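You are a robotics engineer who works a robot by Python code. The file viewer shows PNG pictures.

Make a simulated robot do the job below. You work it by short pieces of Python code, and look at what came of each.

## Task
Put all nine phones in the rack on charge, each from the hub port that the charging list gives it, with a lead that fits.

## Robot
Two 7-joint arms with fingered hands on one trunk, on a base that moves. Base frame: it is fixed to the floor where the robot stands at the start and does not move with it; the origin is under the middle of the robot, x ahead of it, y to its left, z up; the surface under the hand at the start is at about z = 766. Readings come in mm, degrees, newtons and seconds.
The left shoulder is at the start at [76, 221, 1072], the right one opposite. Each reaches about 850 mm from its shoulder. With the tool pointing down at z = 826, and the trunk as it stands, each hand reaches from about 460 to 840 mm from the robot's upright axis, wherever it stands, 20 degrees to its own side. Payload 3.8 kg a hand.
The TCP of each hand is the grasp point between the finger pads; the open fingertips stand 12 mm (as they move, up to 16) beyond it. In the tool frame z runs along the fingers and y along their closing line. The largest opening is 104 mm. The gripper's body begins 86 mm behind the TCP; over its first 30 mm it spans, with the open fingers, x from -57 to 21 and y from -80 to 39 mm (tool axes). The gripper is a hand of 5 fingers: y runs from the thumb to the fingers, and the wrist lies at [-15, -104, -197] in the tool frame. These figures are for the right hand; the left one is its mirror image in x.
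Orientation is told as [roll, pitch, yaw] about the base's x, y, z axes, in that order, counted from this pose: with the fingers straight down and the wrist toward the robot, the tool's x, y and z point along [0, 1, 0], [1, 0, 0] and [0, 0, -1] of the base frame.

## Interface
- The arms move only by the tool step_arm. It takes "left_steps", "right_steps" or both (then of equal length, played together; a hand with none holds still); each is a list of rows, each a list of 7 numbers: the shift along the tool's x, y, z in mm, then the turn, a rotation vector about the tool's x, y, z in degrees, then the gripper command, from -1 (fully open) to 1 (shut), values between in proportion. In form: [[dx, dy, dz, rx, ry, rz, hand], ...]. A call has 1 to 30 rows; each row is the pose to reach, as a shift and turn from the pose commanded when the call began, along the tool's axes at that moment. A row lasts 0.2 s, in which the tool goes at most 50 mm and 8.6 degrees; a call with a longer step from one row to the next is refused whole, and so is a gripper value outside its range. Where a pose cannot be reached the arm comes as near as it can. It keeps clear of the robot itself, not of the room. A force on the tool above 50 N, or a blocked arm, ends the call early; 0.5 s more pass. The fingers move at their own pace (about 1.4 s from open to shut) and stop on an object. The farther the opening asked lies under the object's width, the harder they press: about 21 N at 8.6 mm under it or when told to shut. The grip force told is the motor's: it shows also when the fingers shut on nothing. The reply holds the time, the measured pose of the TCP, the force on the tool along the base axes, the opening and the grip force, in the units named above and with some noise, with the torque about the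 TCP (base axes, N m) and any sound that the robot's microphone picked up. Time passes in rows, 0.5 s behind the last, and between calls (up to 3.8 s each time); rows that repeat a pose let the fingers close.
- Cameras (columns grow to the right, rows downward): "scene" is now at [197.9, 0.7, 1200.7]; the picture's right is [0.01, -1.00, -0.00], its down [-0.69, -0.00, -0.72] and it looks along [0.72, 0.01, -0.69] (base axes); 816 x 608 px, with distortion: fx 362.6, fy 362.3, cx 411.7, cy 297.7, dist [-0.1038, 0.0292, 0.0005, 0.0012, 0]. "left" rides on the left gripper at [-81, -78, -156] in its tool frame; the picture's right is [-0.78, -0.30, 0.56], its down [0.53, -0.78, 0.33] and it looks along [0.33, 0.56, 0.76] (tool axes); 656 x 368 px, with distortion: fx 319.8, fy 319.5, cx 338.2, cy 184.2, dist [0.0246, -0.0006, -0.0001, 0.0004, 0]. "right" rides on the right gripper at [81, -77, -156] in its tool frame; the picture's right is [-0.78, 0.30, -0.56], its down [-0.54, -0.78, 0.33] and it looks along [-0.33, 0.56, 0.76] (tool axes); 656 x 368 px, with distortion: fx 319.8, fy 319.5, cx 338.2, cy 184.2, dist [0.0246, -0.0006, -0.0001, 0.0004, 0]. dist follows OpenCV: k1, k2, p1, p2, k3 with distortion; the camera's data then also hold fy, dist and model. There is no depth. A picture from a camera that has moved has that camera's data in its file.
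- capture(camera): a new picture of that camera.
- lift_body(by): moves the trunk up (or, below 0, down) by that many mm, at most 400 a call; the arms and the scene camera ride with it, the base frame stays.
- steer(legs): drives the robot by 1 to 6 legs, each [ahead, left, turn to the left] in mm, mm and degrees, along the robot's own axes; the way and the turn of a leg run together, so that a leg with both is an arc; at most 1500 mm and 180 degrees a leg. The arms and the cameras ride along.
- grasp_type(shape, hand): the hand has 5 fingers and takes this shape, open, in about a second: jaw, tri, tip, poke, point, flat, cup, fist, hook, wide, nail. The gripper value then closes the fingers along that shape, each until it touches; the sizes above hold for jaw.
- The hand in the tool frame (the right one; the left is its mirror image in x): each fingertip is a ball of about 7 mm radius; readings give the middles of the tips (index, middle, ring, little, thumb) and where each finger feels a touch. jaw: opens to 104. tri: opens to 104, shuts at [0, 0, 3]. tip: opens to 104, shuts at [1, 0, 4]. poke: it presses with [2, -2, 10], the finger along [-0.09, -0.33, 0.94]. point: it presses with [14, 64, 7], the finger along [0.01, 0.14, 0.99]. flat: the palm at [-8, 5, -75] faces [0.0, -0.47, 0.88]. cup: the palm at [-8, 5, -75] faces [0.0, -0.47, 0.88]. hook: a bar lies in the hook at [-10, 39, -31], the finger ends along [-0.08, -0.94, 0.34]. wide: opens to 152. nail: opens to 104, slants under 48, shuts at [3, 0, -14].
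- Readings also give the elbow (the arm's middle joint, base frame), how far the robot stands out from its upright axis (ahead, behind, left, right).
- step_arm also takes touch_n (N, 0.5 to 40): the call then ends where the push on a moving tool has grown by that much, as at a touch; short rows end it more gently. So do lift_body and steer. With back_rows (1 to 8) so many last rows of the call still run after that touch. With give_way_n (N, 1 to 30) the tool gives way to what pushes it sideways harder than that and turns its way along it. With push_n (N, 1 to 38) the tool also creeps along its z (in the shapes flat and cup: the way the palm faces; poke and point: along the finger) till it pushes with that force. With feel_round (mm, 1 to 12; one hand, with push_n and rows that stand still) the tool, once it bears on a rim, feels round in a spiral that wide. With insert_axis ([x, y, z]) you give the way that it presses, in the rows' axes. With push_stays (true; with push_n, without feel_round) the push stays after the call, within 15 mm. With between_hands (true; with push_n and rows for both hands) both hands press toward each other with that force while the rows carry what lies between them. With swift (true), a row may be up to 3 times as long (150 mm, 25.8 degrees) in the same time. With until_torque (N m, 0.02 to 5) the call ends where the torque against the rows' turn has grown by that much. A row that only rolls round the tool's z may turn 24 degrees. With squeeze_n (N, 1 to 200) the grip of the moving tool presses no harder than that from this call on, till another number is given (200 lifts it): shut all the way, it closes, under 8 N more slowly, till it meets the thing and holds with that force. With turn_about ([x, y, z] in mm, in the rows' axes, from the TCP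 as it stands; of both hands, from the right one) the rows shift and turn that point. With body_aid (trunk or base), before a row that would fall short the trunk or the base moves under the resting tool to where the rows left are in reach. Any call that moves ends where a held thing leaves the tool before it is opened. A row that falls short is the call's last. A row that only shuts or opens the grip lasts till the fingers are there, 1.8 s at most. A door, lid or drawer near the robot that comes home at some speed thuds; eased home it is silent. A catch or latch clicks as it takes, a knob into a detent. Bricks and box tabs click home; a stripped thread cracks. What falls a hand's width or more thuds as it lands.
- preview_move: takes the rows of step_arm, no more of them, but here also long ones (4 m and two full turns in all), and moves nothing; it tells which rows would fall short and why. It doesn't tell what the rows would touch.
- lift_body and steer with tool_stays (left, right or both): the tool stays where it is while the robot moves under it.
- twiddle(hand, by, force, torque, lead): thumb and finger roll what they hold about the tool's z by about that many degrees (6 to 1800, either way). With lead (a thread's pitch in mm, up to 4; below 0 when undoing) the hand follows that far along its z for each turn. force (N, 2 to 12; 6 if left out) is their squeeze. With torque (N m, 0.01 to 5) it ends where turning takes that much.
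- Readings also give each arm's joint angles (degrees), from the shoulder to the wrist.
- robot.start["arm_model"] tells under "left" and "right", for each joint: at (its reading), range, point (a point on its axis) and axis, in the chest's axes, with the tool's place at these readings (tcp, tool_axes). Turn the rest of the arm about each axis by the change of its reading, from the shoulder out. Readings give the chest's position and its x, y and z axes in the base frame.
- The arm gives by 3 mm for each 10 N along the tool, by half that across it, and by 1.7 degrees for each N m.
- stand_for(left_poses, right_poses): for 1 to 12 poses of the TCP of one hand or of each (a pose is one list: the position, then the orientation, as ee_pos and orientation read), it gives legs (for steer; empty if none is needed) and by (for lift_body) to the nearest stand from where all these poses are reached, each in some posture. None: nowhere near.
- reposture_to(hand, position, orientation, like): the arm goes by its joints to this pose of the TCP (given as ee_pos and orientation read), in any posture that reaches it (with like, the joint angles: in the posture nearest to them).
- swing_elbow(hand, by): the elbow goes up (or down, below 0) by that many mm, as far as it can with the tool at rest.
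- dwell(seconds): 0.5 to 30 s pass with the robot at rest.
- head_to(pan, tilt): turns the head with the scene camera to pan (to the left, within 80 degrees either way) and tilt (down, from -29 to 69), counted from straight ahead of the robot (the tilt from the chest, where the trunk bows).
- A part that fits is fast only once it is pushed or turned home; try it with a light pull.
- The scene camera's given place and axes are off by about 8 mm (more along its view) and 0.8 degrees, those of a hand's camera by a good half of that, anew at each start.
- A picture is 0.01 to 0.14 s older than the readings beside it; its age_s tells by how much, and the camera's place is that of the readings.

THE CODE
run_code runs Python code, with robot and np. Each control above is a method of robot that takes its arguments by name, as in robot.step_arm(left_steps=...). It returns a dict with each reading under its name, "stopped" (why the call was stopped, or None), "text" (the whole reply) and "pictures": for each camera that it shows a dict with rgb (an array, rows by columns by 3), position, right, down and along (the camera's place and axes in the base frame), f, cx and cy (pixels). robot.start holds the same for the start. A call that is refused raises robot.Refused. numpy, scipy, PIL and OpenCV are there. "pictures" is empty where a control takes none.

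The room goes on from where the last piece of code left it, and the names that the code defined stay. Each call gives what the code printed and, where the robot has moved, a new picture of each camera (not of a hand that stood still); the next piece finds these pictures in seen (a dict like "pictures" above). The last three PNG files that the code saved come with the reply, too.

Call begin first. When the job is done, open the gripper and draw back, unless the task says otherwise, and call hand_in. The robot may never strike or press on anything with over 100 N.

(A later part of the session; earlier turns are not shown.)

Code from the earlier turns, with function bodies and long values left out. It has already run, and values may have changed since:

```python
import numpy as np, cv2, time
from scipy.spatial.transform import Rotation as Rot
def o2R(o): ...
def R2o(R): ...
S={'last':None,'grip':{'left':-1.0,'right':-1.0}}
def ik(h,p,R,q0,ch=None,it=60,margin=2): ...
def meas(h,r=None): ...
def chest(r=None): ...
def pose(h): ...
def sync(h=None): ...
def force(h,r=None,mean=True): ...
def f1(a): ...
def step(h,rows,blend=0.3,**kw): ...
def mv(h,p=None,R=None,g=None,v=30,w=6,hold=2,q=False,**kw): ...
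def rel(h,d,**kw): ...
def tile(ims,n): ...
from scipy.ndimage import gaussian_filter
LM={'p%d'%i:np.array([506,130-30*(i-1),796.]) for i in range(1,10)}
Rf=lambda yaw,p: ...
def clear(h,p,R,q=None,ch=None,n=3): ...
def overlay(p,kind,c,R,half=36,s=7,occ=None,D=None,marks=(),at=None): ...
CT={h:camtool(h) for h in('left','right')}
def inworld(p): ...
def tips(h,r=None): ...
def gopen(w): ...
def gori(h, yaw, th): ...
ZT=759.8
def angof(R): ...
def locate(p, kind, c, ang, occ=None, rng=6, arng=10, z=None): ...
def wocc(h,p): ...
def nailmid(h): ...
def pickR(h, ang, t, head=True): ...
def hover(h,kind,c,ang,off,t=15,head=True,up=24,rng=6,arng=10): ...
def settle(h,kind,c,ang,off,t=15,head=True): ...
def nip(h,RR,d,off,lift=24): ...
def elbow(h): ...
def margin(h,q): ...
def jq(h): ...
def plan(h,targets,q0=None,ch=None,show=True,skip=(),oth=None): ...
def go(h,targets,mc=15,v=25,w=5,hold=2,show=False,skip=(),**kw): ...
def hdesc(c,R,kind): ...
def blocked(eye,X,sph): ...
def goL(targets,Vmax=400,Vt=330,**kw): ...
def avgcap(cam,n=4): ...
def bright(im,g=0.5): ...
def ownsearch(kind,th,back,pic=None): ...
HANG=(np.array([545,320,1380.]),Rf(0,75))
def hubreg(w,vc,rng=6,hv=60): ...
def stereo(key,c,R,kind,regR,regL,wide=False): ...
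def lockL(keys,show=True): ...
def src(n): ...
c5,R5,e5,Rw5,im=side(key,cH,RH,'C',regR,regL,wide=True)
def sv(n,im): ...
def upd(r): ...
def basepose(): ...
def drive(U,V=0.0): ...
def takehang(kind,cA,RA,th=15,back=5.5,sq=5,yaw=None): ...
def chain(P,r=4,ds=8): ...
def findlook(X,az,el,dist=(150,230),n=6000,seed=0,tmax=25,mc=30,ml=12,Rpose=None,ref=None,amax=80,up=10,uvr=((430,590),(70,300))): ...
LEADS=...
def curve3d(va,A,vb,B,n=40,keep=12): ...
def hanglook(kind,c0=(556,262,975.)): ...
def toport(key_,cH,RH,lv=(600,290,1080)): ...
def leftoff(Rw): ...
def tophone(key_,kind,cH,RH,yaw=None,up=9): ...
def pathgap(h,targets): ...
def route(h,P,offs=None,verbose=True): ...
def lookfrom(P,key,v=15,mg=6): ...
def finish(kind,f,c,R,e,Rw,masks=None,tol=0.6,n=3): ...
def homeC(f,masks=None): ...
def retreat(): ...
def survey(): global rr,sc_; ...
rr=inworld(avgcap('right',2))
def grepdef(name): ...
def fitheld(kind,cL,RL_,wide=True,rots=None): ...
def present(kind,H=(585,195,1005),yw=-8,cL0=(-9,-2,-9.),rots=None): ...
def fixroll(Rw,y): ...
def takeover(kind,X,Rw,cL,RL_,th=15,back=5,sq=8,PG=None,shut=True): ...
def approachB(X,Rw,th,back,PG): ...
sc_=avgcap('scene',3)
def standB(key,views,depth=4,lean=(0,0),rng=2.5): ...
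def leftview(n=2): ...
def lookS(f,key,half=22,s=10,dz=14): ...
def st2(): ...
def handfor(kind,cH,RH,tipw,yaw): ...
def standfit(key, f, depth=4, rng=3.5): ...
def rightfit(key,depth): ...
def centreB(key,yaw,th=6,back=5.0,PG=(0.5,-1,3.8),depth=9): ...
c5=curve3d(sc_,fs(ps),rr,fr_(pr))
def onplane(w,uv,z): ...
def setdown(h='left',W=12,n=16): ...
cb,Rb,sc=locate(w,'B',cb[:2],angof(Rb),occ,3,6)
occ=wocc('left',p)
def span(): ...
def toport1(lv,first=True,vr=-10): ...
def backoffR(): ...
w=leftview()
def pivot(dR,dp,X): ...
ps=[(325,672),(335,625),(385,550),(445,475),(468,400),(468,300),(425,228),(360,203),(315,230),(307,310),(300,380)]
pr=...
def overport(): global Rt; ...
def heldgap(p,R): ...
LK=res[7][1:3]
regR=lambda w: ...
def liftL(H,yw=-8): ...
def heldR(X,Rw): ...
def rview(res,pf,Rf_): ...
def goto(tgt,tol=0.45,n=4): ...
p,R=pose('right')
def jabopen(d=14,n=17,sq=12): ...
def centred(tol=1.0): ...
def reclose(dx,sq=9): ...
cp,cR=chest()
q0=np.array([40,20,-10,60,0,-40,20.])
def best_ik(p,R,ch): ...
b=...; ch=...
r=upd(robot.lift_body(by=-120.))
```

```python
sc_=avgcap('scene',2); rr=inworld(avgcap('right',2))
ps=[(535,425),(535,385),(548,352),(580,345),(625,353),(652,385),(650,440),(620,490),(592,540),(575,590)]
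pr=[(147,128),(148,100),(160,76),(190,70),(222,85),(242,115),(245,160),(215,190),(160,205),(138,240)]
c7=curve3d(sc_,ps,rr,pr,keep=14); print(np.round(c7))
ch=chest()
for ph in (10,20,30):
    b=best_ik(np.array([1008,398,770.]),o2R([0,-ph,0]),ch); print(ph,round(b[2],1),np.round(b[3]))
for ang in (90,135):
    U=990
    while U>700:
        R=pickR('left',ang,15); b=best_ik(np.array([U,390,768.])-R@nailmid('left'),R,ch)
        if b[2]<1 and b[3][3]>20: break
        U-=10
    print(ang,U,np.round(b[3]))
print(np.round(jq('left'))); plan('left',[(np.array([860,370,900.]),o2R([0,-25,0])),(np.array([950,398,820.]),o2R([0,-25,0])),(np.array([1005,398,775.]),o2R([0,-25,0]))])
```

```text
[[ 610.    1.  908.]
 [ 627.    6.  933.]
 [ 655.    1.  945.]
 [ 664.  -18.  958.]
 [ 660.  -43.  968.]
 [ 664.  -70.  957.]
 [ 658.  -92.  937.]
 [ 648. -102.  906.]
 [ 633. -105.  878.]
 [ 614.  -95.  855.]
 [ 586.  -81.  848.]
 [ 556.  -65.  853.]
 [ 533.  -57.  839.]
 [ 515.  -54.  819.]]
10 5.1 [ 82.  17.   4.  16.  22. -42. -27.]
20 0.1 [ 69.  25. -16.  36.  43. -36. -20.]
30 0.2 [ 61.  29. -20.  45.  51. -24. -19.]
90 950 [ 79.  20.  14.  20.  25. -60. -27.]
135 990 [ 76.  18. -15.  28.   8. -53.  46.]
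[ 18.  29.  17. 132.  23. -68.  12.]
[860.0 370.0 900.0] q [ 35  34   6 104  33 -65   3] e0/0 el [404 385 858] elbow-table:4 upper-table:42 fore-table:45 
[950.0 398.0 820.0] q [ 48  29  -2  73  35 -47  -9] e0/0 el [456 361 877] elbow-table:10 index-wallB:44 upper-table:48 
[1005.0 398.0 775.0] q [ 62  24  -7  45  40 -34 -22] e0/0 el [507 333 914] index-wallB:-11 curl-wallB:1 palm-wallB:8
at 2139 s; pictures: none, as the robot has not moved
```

```python
LEADS['l7']=c7
upd(robot.swing_elbow(hand='left',by=45.)); print(elbow('left'))
Rk=o2R([0,-18,0])
plan('left',[(np.array([880,370,930.]),o2R([0,-25,0])),(np.array([950,395,830.]),Rk)])
goL([(np.array([880,370,930.]),o2R([0,-25,0])),(np.array([950,395,830.]),Rk)],Vmax=425,v=15,hold=3); print(elbow('left'))
p=avgcap('left',2); w=inworld(p); occ=wocc('left',p)
c5,R5,sc=locate(w,'C',[990,398],95,occ,14,20); print(c5,angof(R5),sc)
c6_,R6,sc=locate(w,'C',[995,292],95,occ,14,20); print(c6_,angof(R6),sc)
sv('a.png',tile([overlay(w,'C',c5,R5,50,5,occ),overlay(w,'C',c6_,R6,50,5,occ)],2))
```

```text
[317.41 423.77 859.1 ]
[880.0 370.0 930.0] q [ 44  46  -6 100  39 -61  13] e0/0 el [416 429 907] elbow-wallL:16 elbow-table:47 upper-wallL:54 
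[950.0 395.0 830.0] q [ 56  37 -16  70  40 -52   0] e0/0 el [469 390 912] elbow-wallL:28 index-wallB:38 curl-wallB:50 
[880.0 370.0 930.0] q [ 44  28   7 100  30 -70  -2] e0/0 el [442 362 863] elbow-table:-15 upper-table:23 fore-table:26 
Traceback (most recent call last):
  File "code370", line 5, in <module>
    goL([(np.array([880,370,930.]),o2R([0,-25,0])),(np.array([950,395,830.]),Rk)],Vmax=425,v=15,hold=3); print(elbow('left'))
    ~~~^^^^^^^^^^^^^^^^^^^^^^^^^^^^^^^^^^^^^^^^^^^^^^^^^^^^^^^^^^^^^^^^^^^^^^^^^^^^^^^^^^^^^^^^^^^^^^^^
RuntimeError: plan refused: reach True clearance -15
at 2141 s; pictures: scene
```

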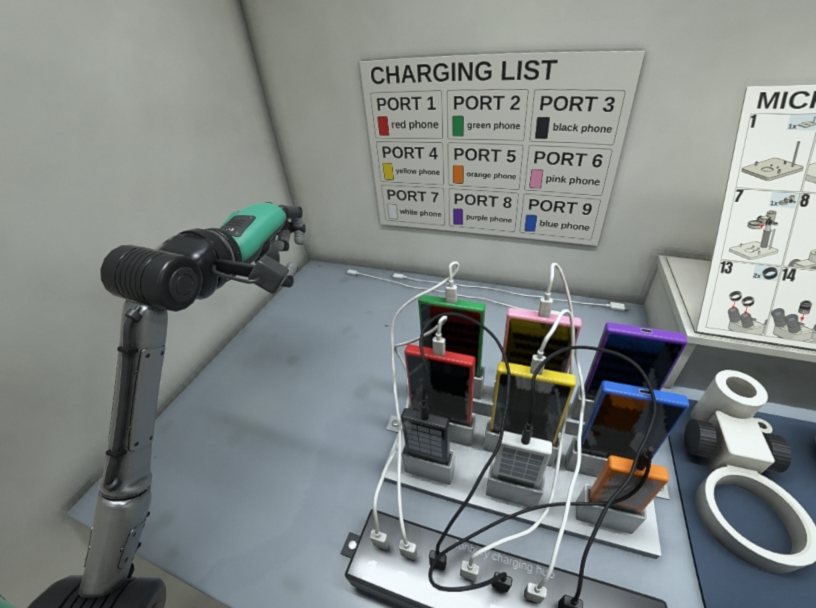

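```python
print(elbow('left'),clear('left',*pose('left'),jq('left')),force('left'))
upd(robot.swing_elbow(hand='left',by=float(848-elbow('left')[2]))); print(elbow('left'))
W=[(np.array([870,350,930.]),o2R([0,-25,0])),(np.array([950,395,830.]),Rk)]; print(plan('left',W)[:2])
```

```text
[349.91 339.22 807.  ] [(-2, 'elbow', 'table'), (36, 'upper', 'table'), (39, 'fore', 'table')] [-0.29 -0.08  0.5 ]
[321.06 412.42 851.6 ]
[870.0 350.0 930.0] q [ 42  43  -4 104  35 -65  14] e0/0 el [416 416 892] elbow-wallL:31 elbow-table:33 upper-wallL:69 
[950.0 395.0 830.0] q [ 55  35 -13  70  39 -53  -2] e0/0 el [471 383 907] index-wallB:38 elbow-wallL:40 elbow-table:43 
(True, 31)
at 2142 s; pictures: scene
```

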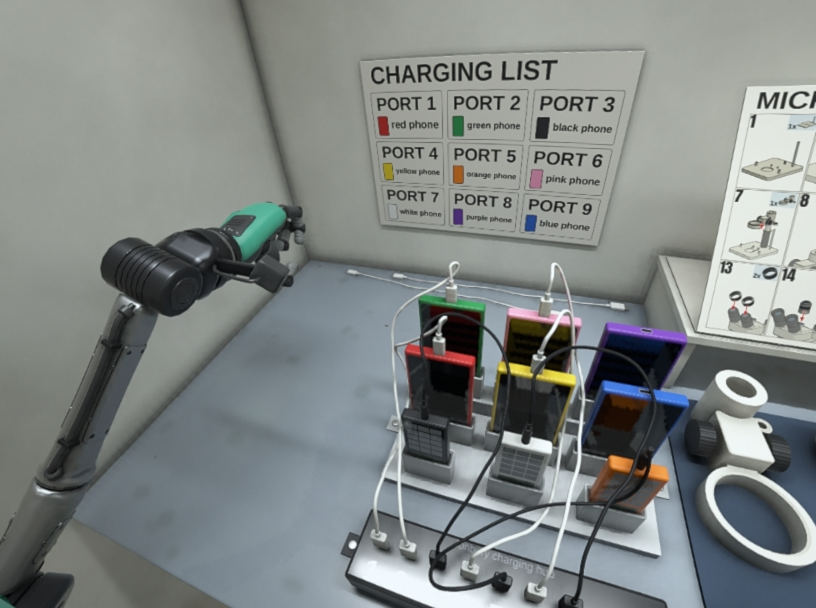

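```python
def goC(targets,v=15,n=2,hold=3,**kw):
    if isinstance(targets,tuple): targets=[targets]
    for k,(p,R) in enumerate(targets):
        p0,Rc=pose('left'); d=Rot.from_matrix(Rc.T@R).as_rotvec(); p=np.array(p,float)
        for i in range(1,n+1):
            go('left',(p0+(p-p0)*i/n,Rc@Rot.from_rotvec(d*i/n).as_matrix()),v=v,hold=hold if(i==n and k==len(targets)-1) else 0,**kw)
    print('elbow',f1(elbow('left')),[c for c in clear('left',*pose('left'),jq('left'),n=12) if c[1] in('elbow','fore','upper')][:2])
goC(W)
p=avgcap('left',2); w=inworld(p); occ=wocc('left',p)
c5,R5,sc=locate(w,'C',[990,398],95,occ,14,20); print(c5,angof(R5),sc)
c6_,R6,sc=locate(w,'C',[995,292],95,occ,14,20); print(c6_,angof(R6),sc)
sv('a.png',tile([overlay(w,'C',c5,R5,50,5,occ),overlay(w,'C',c6_,R6,50,5,occ)],2))
```

```text
elbow [469.7 383.5 904.5] [(57, 'elbow', 'table'), (71, 'elbow', 'wallL')]
[999.43 398.31 762.8 ] 83.88776380858087 1.1936137626991432
[1006.58  290.81  762.8 ] 89.39103036524035 1.3004079312016532
at 2148 s; pictures: scene, left, a.png
```

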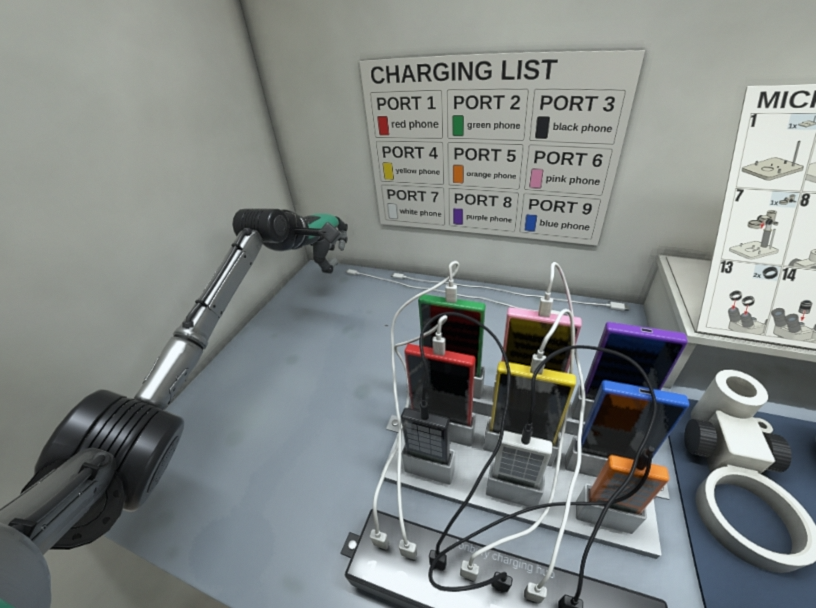

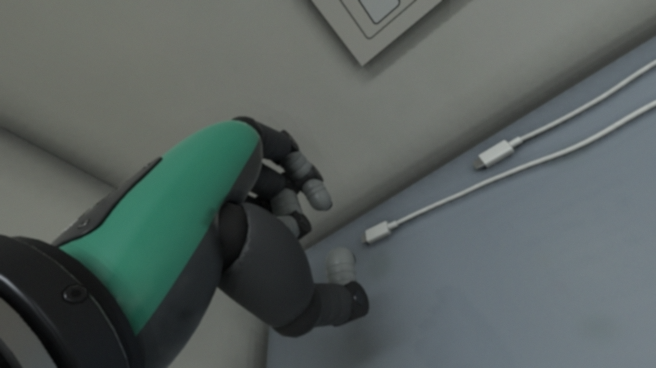

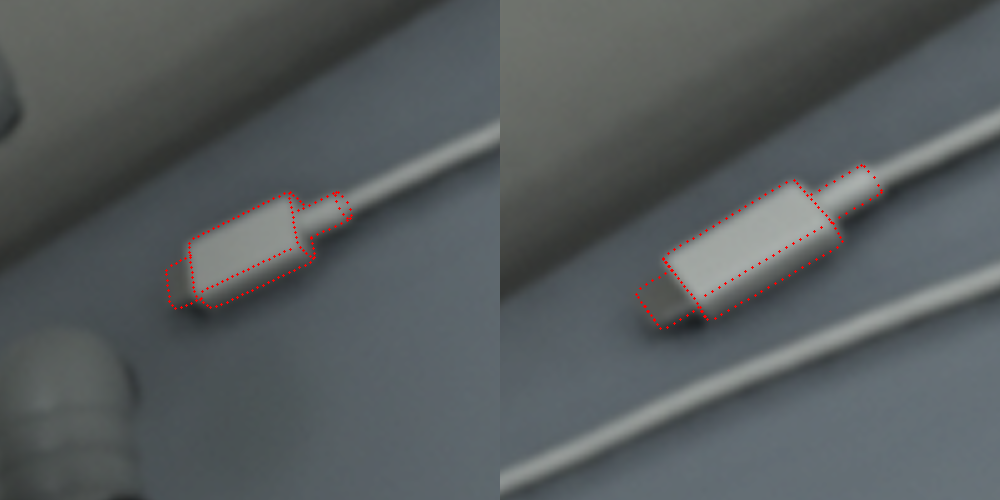

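```python
b_=w['rgb'][...,2].astype(float)-w['rgb'][...,0]; pts=[]
for x in range(350,650,35):
    y0=int(222-(x-350)*0.61); col=gaussian_filter(b_[y0-16:y0+16,x-2:x+3].mean(1),1.2); pts.append((x,y0-16+np.argmax(np.diff(col))+.5))
print(np.round(onplane(w,pts,ZT)))
r=upd(robot.grasp_type(shape='poke',hand='left')); print([ (k,v) for k,v in r.items() if k.startswith('left') and k not in('left_joint angles',)]); print(S['grip'])
sv('a.png',leftview()['rgb'])
```

```text
[[1030.  425.  760.]
 [1028.  385.  760.]
 [1028.  349.  760.]
 [1028.  316.  760.]
 [1028.  286.  760.]
 [1027.  258.  760.]
 [1027.  232.  760.]
 [1027.  209.  760.]
 [1026.  188.  760.]]
[('left_ee_pos', [1019.4, 145.0, 829.4]), ('left_orientation', [-0.1, -18.1, -14.3]), ('left_ft_force', [0.7, 0.4, -0.1]), ('left_wrist_torque', [0.02, -0.01, -0.01]), ('left_finger_gap', 0.2), ('left_gripper_force', 0.1), ('left_shape', 'poke'), ('left_fingertips', [[-1.7, 3.6, 4.0], [9.0, -4.0, -45.3], [24.9, -7.1, -52.2], [38.1, -8.1, -56.1], [-11.0, -0.1, -39.1]]), ('left_elbow', [551.3, 253.0, 904.7])]
{'left': 0.4807692307692307, 'right': 0.6346153846153846}
at 2150 s; pictures: scene, left, a.png
```

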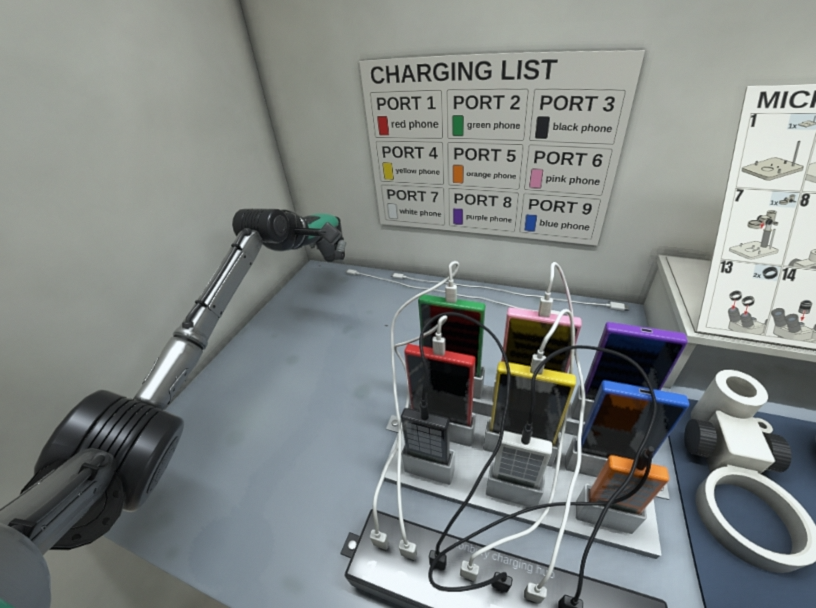

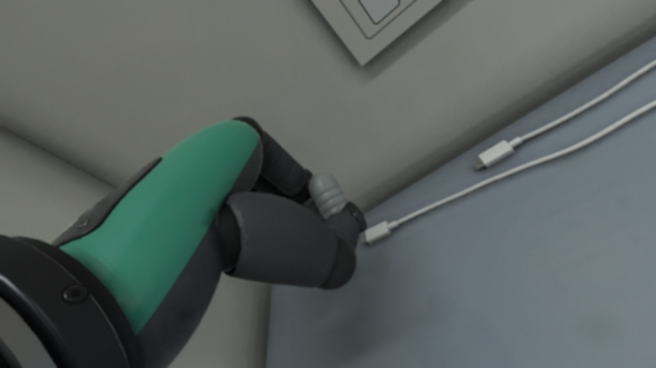

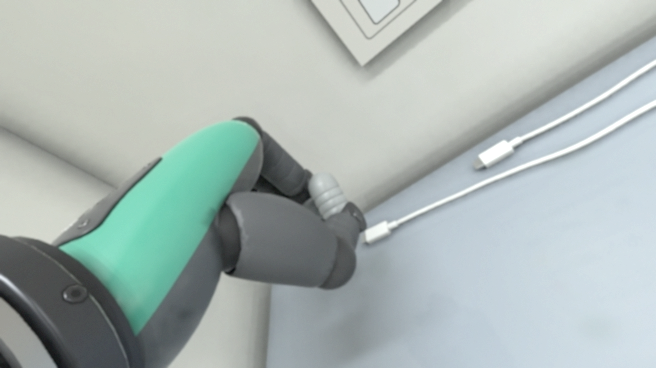

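```python
S['grip']['left']=-1.0; TIPK=np.array([-1.7,3.6,4.0]); Rk=o2R([0,-30,0])
def tipw(): tp,tR=meas('left') if False else pose('left'); return tp+tR@TIPK
def rakeat(U,V,pull,dV=0):
    mv('left',np.array([U-12,V,ZT+45])-Rk@TIPK,Rk,v=10,hold=1,q=True,touch_n=3)
    mv('left',np.array([U,V,ZT+22])-Rk@TIPK,Rk,v=4,hold=3,q=True,touch_n=2.5); print('above',f1(tipw()),f1(force('left')),elbow('left'))
    p,Rc=pose('left'); r=step('left',[list(Rc.T@np.array([0,0,-(i+1.)]))+[0,0,0,-1] for i in range(21)],touch_n=2); print('touch',bool(r['stopped']),r.get('left_touch'),f1(tipw()),f1(force('left')))
    if r['stopped'] and tipw()[2]<ZT+10:
        rel('left',[-pull,dV,1.0],v=3,q=True,hold=2,touch_n=4); print(f1(tipw()),f1(force('left')))
print(plan('left',[(np.array([1015.5,395,ZT+7])-Rk@TIPK,Rk)])[:2])
rakeat(1015.5,395,35)
```

```text
[1010.4 396.7 768.5] q [ 60  27 -14  45  48 -25 -22] e0/0 el [499 345 908] index-wallB:-11 curl-wallB:0 palm-wallB:10 
(True, -11)
above [1016.3 395.0 781.8] [0.0 -0.3 0.0] [497.32 346.76 908.  ]
touch True [[-1.4, -3.4, 8.0], None, None, None, None] [1016.2 392.7 766.7] [0.6 0.2 2.0]
[981.5 393.1 767.5] [-0.3 -0.1 -0.1]
at 2162 s; pictures: scene, left
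```

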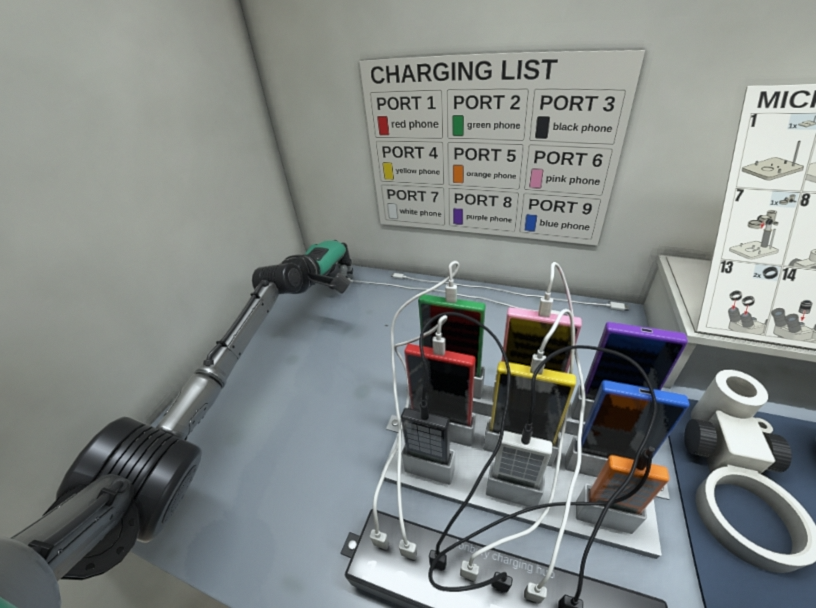

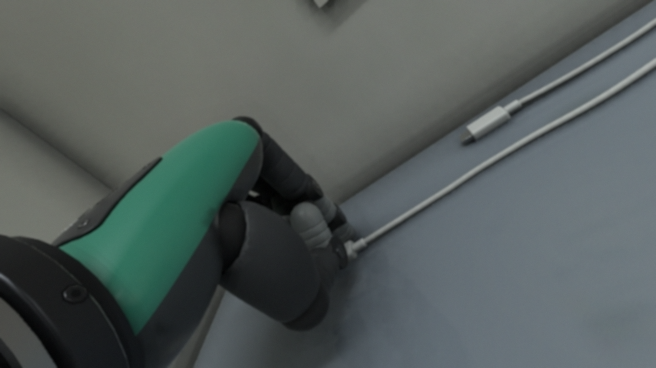

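```python
rel('left',[-60,-6,0],v=4,q=True,hold=1,touch_n=4); print(f1(tipw())); rel('left',[4,0,45],v=8,q=True,hold=0)
goC((np.array([880,390,830.]),o2R([0,-15,0])),n=1)
p=avgcap('left',2); w=inworld(p); sv('a.png',bright(w['rgb'],0.7))
```

```text
[921.4 387.2 767.5]
L p [921.9 392.8 814.6] o [-0.2 -30.2 0.2] F [0.5 -0.5 -0.4] gap 0.2 gf 0.0 {"left joints allow a turn about the tool's z of": [90.0, -150.0]} 
   err 4.3 mm 0.0 deg
elbow [420.4 403.9 885.0] [(33, 'elbow', 'table'), (46, 'elbow', 'wallL')]
at 2169 s; pictures: scene, left, a.png
```

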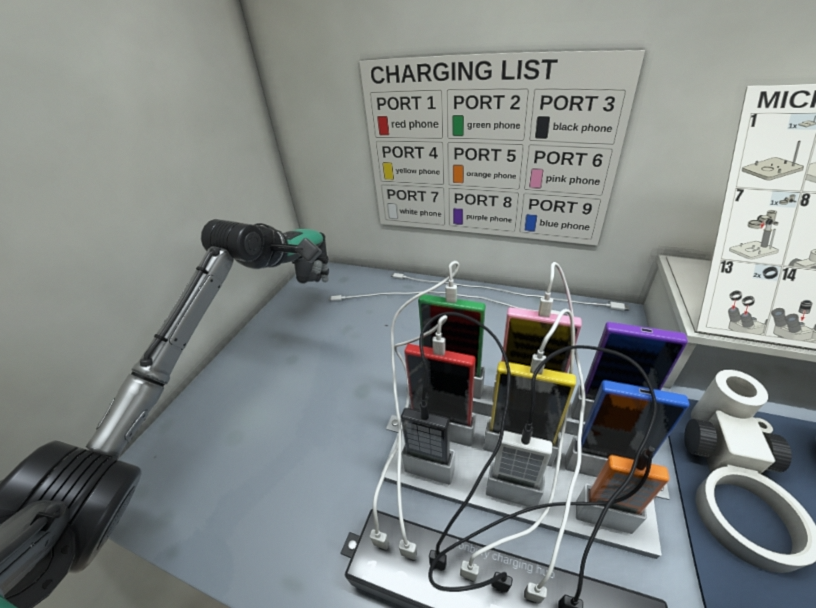

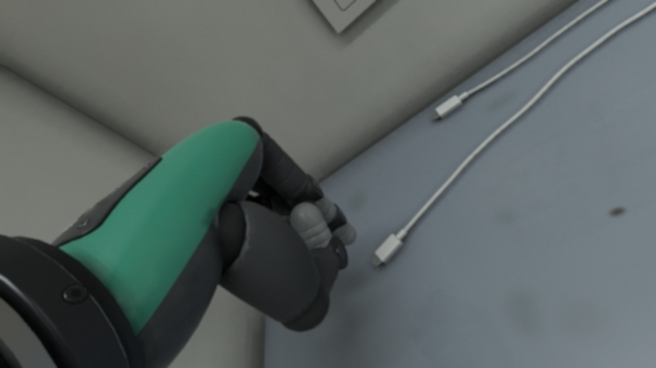

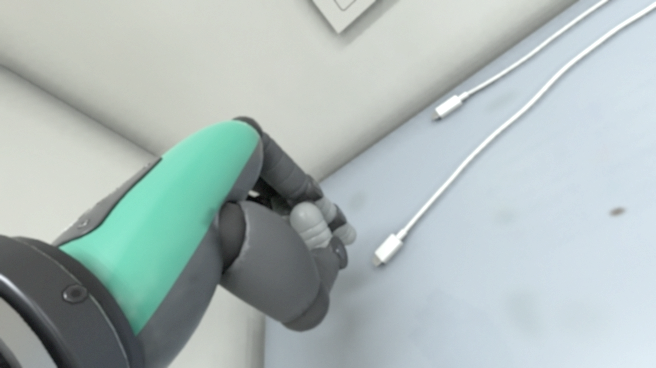

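```python
occ=wocc('left',p); print(onplane(w,[(388,249)],ZT+3)); c0=onplane(w,[(388,249)],ZT+3)[0]
c5,R5,sc=locate(w,'C',c0[:2],110,None,4,20); a5=angof(R5); print(c5,a5,sc)
rel('left',[0,0,20],v=10,q=True,hold=0); r=upd(robot.grasp_type(shape='nail',hand='left')); S['grip']['left']=-1.0
step('left',[[0,0,0,0,0,0,gopen(25)]]*2,squeeze_n=200)
R=pickR('left',a5,15); goC((np.array([c5[0],c5[1],ZT+8.5+45])-R@nailmid('left'),R),n=2,hold=0)
cc,a_,i0=hover('left','C',c5,a5,6); print(elbow('left'))
cc,RR,d,i1=settle('left','C',cc,a_,6); sv('a.png',tile([i0,i1],2)); print(elbow('left'))
```

```text
[[903.3  389.84 762.8 ]]
[904.32 389.16 762.8 ] 110.87233015555479 1.2441356137478872
elbow [473.1 370.7 896.7] [(47, 'elbow', 'table'), (74, 'fore', 'wallL')]
plug [904.0 389.1 762.8] ang 111.3 sc 1.27
[465.54 371.8  891.8 ]
touch [None, None, None, None, [2.4, -23.1, -7.5]] mid [902.1 395.1 767.8] mid in plug [6.6 0.1 5.5] ang 110.9 sc 1.36
[464.34 366.85 884.3 ]
at 2180 s; pictures: scene, left, a.png
```

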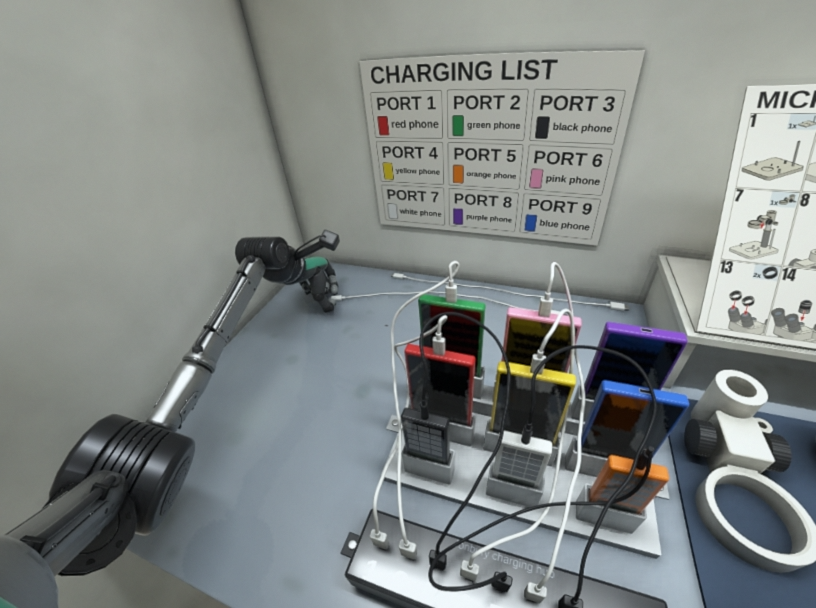

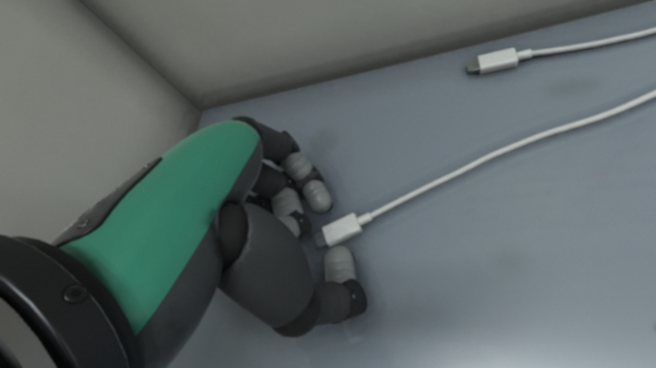

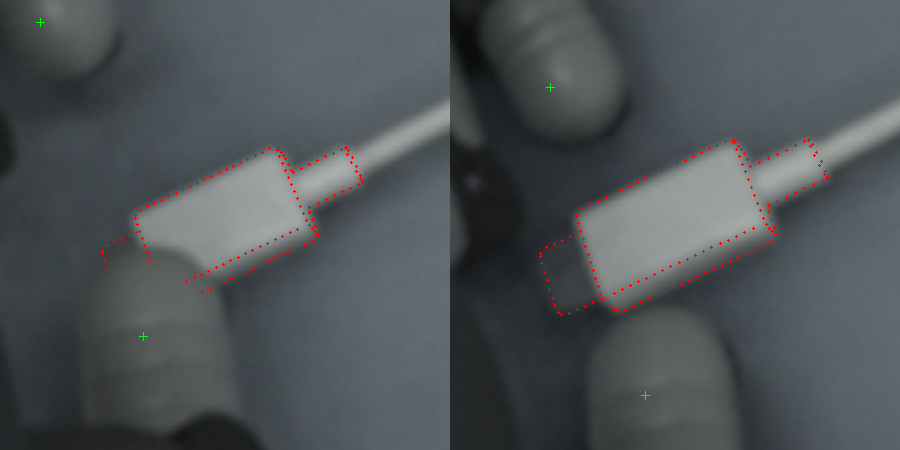

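```python
nip('left',RR,d,6); print(tips('left'),S['last'].get('left_touch'))
W=[(np.array([905,375,900.]),Rf(12,12)),(np.array([905,345,1030.]),Rf(5,28))]; print(plan('left',W)[:2])
goC(W,v=15,n=1,hold=1)
r=upd(robot.lift_body(by=120.)); sync('left'); sync('right'); print(r['stopped'],chest()[0],chest()[1][:,0],pose('left')[0],elbow('left'),S['last'].get('left_touch'))
```

```text
L p [902.9 393.5 775.4] o [-14.9 0.2 21.2] F [0.1 0.1 -0.1] gap 4.7 gf 9.2 {'left_touch': [[-5.8, 3.5, -8.8], None, None, None, [-5.3, -8.6, -7.9]], "left joints allow a turn about the tool's z of": [60.0, -80.0]} 
(array([ -4.8,   8.4, -14.6]), array([ -2.2, -12.6, -15.1])) [[-5.8, 3.5, -8.8], None, None, None, [-5.3, -8.6, -7.9]]
[905.0 375.0 900.0] q [ 57  36 -12  86  26 -76  18] e0/0 el [474 384 914] elbow-table:43 palm-wallL:66 elbow-wallL:68 
[905.0 345.0 1030.0] q [ 61  37  -9  97  28 -74  15] e0/0 el [482 391 932] elbow-wallL:61 elbow-table:67 index-wallB:81 
(True, 43)
elbow [482.3 388.4 927.2] [(64, 'elbow', 'wallL'), (82, 'elbow', 'table')]
None [ 208.26   -1.3  1205.2 ] [ 1.   -0.   -0.09] [ 905.99  345.34 1147.2 ] [ 465.41  366.3  1067.5 ] [[-4.2, 3.8, -9.9], None, None, None, [-1.5, -7.6, -8.2]]
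at 2194 s; pictures: scene, right, left
```

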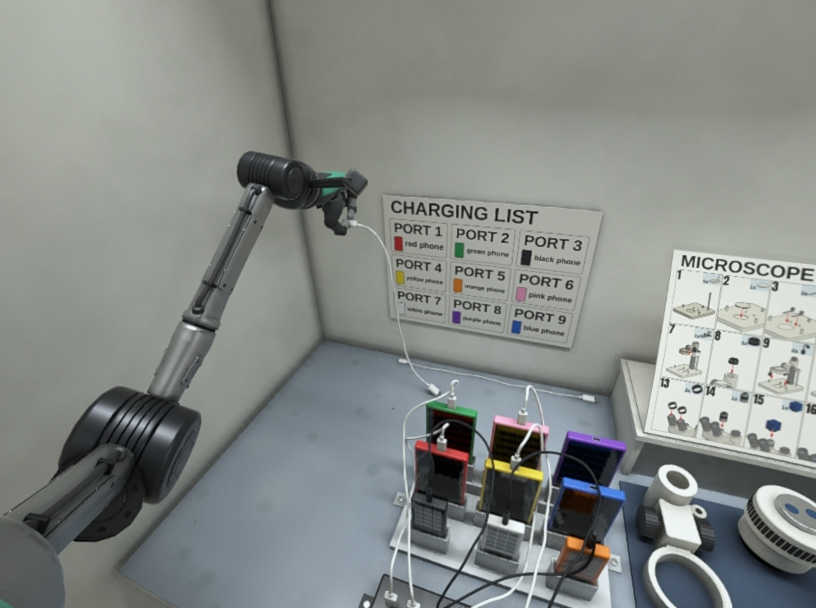

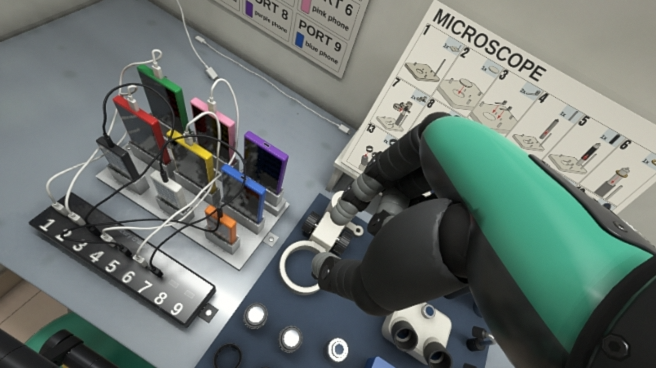

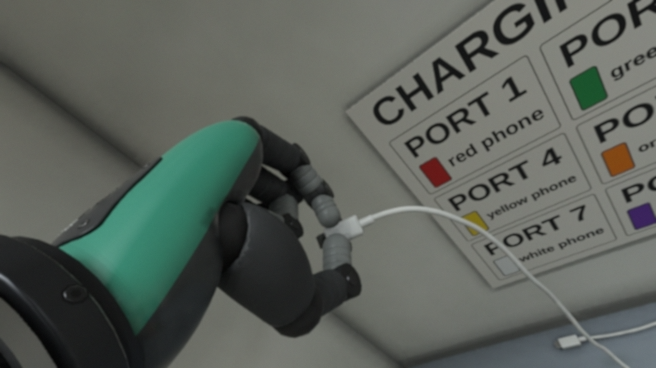

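```python
goL([(np.array([880,365,1240.]),Rf(0,48)),(np.array([830,360,1310.]),Rf(0,60))],v=12,w=4,hold=2); print(elbow('left'))
drive(100); print(pose('left')[0],pose('right')[0],chest()[0])
goL(HANG,v=10,hold=4); print(tips('left'),S['last'].get('left_touch'),elbow('left'))
go('right',([480,-90,1100],gori('right',15,-20)),v=20,hold=0)
cA,RA,VS,im=hanglook('A'); sv('a.png',im)
```

```text
[ 420.87  397.95 1046.9 ]
base [103.0 -6.1] -0.1 
[ 717.46  360.62 1311.  ] [ 423.23 -250.2  1188.7 ] [  97.36   -3.02 1205.  ]
(array([ -3.5,   8.6, -13.2]), array([ -2.2, -12.6, -15.1])) [[-2.3, 3.8, -8.2], None, None, None, [-3.0, -7.6, -7.9]] [ 270.78  395.6  1012.3 ]
c [551.1 264.0 971.4] axis [ 0.01  0.03 -1.  ] normal yaw 27.9 1.19 [0.4 0.5]
at 2222 s; pictures: scene, right, left, a.png
```

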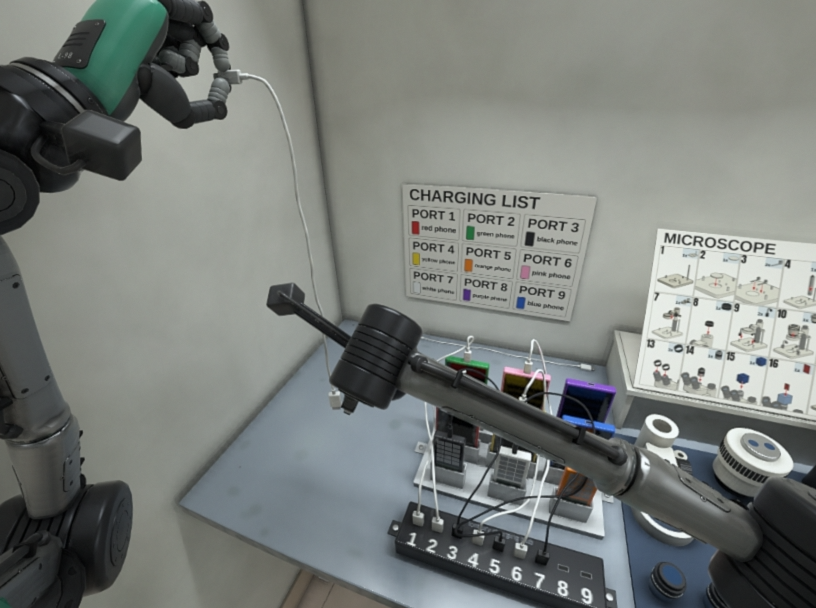

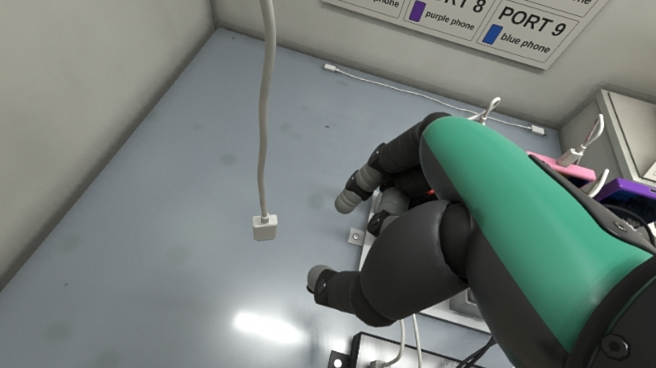

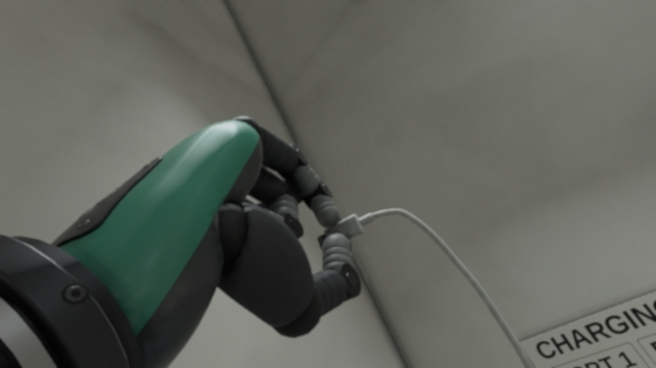

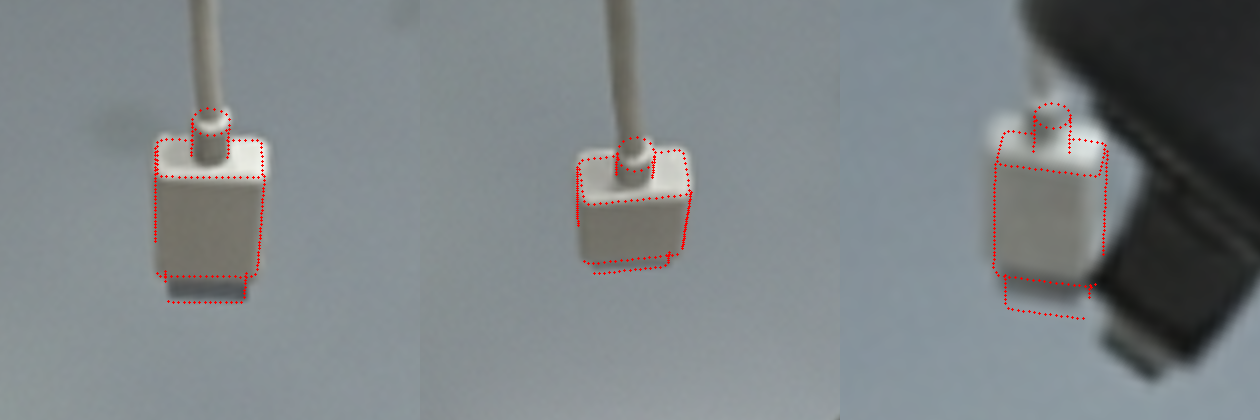

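```python
cH,RH,im=takehang('A',cA,RA,th=12,back=4.5,ymax=86); sv('b.png',im); st2()
if S['last'].get('right_touch') and all(S['last']['right_touch'][i] for i in(0,4)):
    key='p8'; T=LM[key]; toport1((605,155,1035),True,-55)
    r=ownsearch('A',12,4.5); sv('a.png',r[-1]); print(S['last'].get('left_touch'))
```

```text
moved [0.4 0.0 0.0]
off [-0.9 0.2 0.1] yaw mismatch 0
R p [551.4 264.1 979.7] o [13.5 -1.4 28.0] F [-0.1 0.0 -0.0] gap 4.6 gf 4.8 {'right_touch': [[0.7, 4.5, 4.2], None, None, None, [0.5, -4.4, 2.9]], "right joints allow a turn about the tool's z of": [40.0, -90.0]} 
c [-2.5 -0.8 6.3] tip [-6.8 -1.4 25.7] theta 12.6 lean -1.8 twist -1.2 sc 1.06 tips [1.2 8.9 3.1] [0.3 -10.4 2.8] gf 4.8
R tips [1.2 8.9 3.1] [0.3 -10.4 2.8] [[0.7, 4.5, 4.2], None, None, None, [0.5, -4.4, 2.9]] gf 4.8 F [-0.1 0.0 -0.0] L [[-2.0, 3.1, -9.1], None, None, None, [-2.2, -9.1, -8.1]] [0.1 0.1 -0.2]
294
362
351
348
248
c [5.7 -0.2 0.3] tip [4.6 5.9 19.3] theta 3.4 lean 17.7 twist -0.4 sc 1.35 tips [1.2 8.9 3.1] [1.3 -9.3 3.0] gf 8.5
[[-3.1, 2.6, -9.1], None, None, None, [-3.1, -7.8, -8.2]]
at 2252 s; pictures: scene, right, left, b.png, a.png
```

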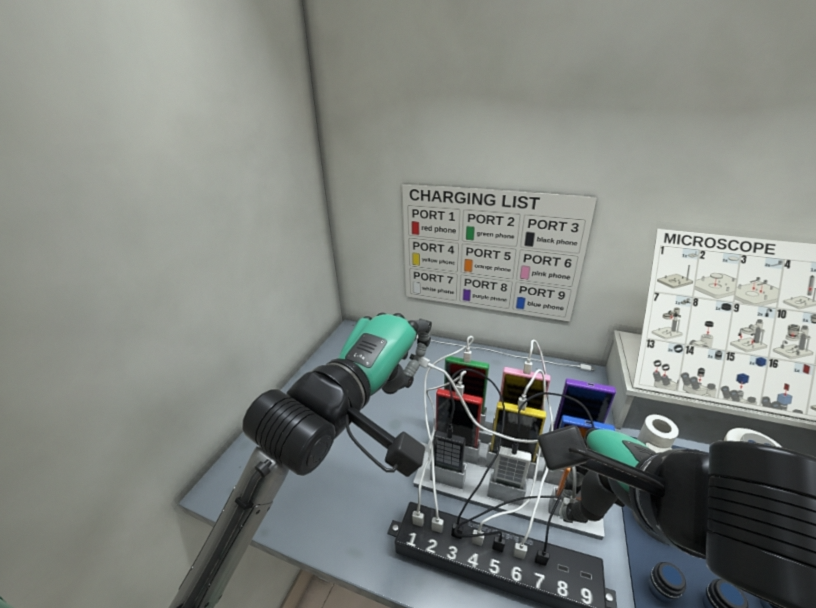

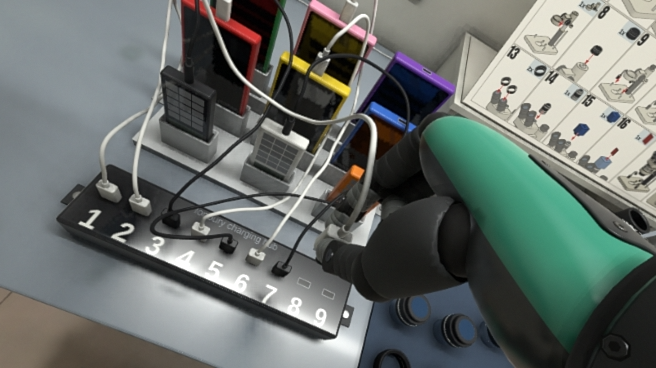

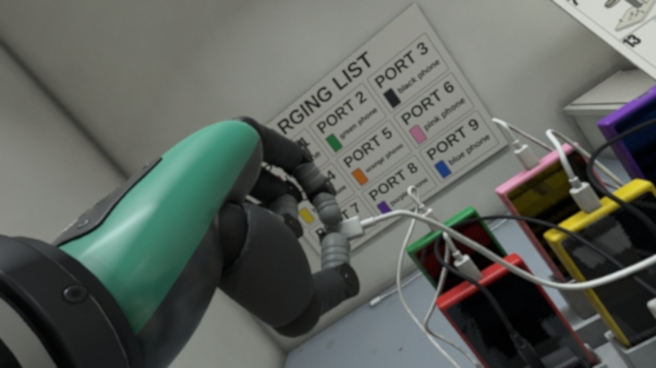

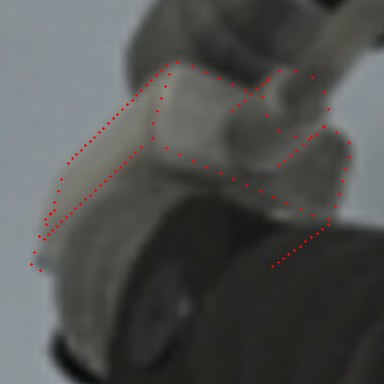

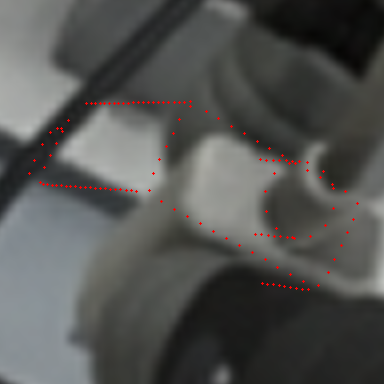

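```python
print(hdesc(cH,RH,'A')); overport()
res=findlook(T+[0,0,12],(128,172),(14,36),dist=(150,300),ref=LK,ml=20); Lc=np.vstack([chain(v) for v in LEADS.values()])
for i,r_ in enumerate(res[:14]): print(i,round(r_[0]),f1(r_[1]),r_[5:],heldgap(r_[1],r_[2]),round(blocked(r_[1]+r_[2]@CT['left'][0],T+[0,0,5],Lc)))
```

```text
c [-2.5 -0.8 6.3] tip [-6.8 -1.4 25.7] theta 12.6 lean -1.8 twist -1.2
[12.6 -1.8 -1.9]
lead gap 15
302
324 [-0.26 -0.2  -0.6 ]
104 [537.8 -14.0 901.8] [34.0 -41.6 -55.1] [-11  15 -32 124 -18 -19  -3] uv [561. 210.] d 206 az 155 el 30 arm 27 lead 23
106 [546.8 -14.8 898.9] [56.2 -29.7 -76.3] [ -3  24 -38 121 -21 -18 -12] uv [532. 121.] d 194 az 145 el 20 arm 26 lead 20
109 [548.0 -21.4 904.2] [38.3 -43.5 -67.2] [ -3  25 -35 120  -7 -12  -5] uv [569. 211.] d 201 az 146 el 27 arm 38 lead 20
110 [558.5 -26.8 931.2] [65.6 -24.8 -91.9] [ 11  35 -46 121 -11 -13 -16] uv [589.  90.] d 196 az 132 el 24 arm 28 lead 41
111 [492.0 -7.5 875.4] [33.5 -33.4 -47.4] [-24   6 -34 127 -34 -25  -4] uv [474. 170.] d 233 az 165 el 24 arm 27 lead 24
0 104 [537.8 -14.0 901.8] (206, 155, 30, 27, 23) 36 29
1 106 [546.8 -14.8 898.9] (194, 145, 20, 26, 20) 15 28
2 109 [548.0 -21.4 904.2] (201, 146, 27, 38, 20) 37 27
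3 110 [558.5 -26.8 931.2] (196, 132, 24, 28, 41) 37 24
4 111 [492.0 -7.5 875.4] (233, 165, 24, 27, 24) 43 30
5 111 [493.5 58.2 895.4] (245, 157, 32, 40, 33) 34 29
6 111 [482.1 33.0 880.4] (228, 168, 25, 26, 31) 31 31
7 112 [524.2 0.1 891.3] (224, 155, 32, 26, 22) 31 29
8 113 [531.0 -7.9 903.8] (220, 152, 30, 31, 25) 42 28
9 113 [491.9 32.0 888.9] (231, 165, 29, 29, 25) 39 30
10 113 [516.4 -1.2 888.2] (220, 153, 21, 28, 22) 29 29
11 113 [536.7 18.2 903.3] (226, 144, 27, 36, 31) 31 27
12 113 [491.1 48.5 899.2] (244, 158, 27, 33, 31) 40 29
13 114 [473.0 18.5 868.3] (248, 164, 22, 34, 30) 30 30
at 2257 s; pictures: scene, right
```

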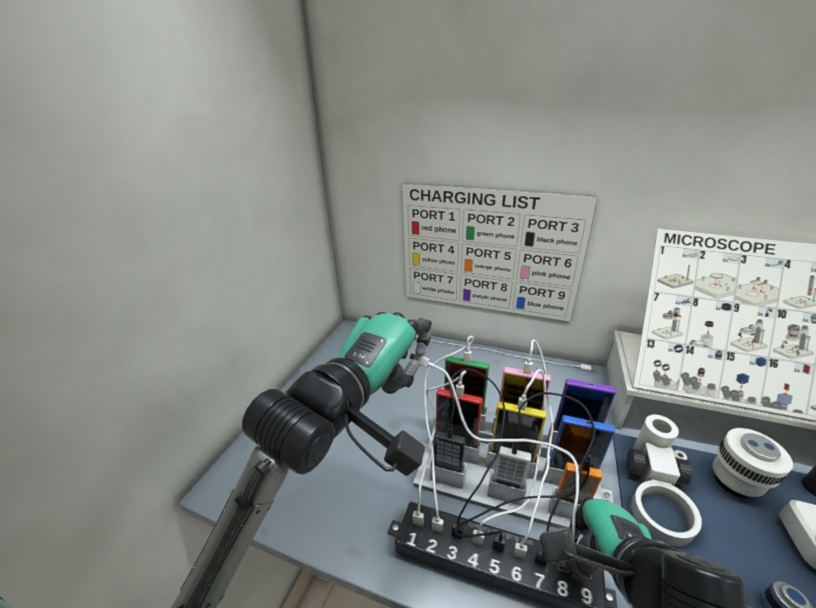

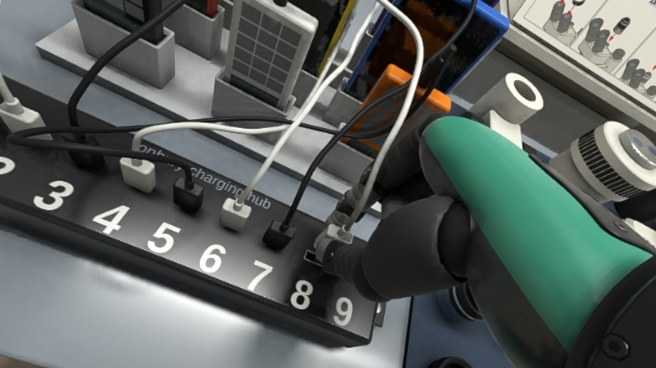

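```python
LK=res[12][1:3]; b=route('left',LK); goL(b[1],v=12,w=4,hold=4); print(S['last'].get('left_touch'))
regR=lambda w:hubreg(w,T[1]); regL,imL=lockL(['p8','p9']); sv('l.png',imL)
out=stereo(key,cH,RH,'A',regR,regL,wide=True); sv('a.png',out[-1])
```

```text
route via [] lead gap 31 clear 33
[[-4.6, 3.3, -9.6], None, None, None, [-1.0, -7.4, -8.5]]
left lock [-0.5 -0.7 -0.2] 0.17
tip-socket [-1.5 1.5 14.5] tilt [-3.7 1.7] yaw -1.0 | sc 1.22 [0.1 0.2] reg R [-1.2 -0.2] 0.59 L [-0.5 -0.7] 0.17 | c [-1.6 -1.9 6.4]  theta 11.1 lean -6.0 twist -0.0
at 2262 s; pictures: scene, left, l.png, a.png
```

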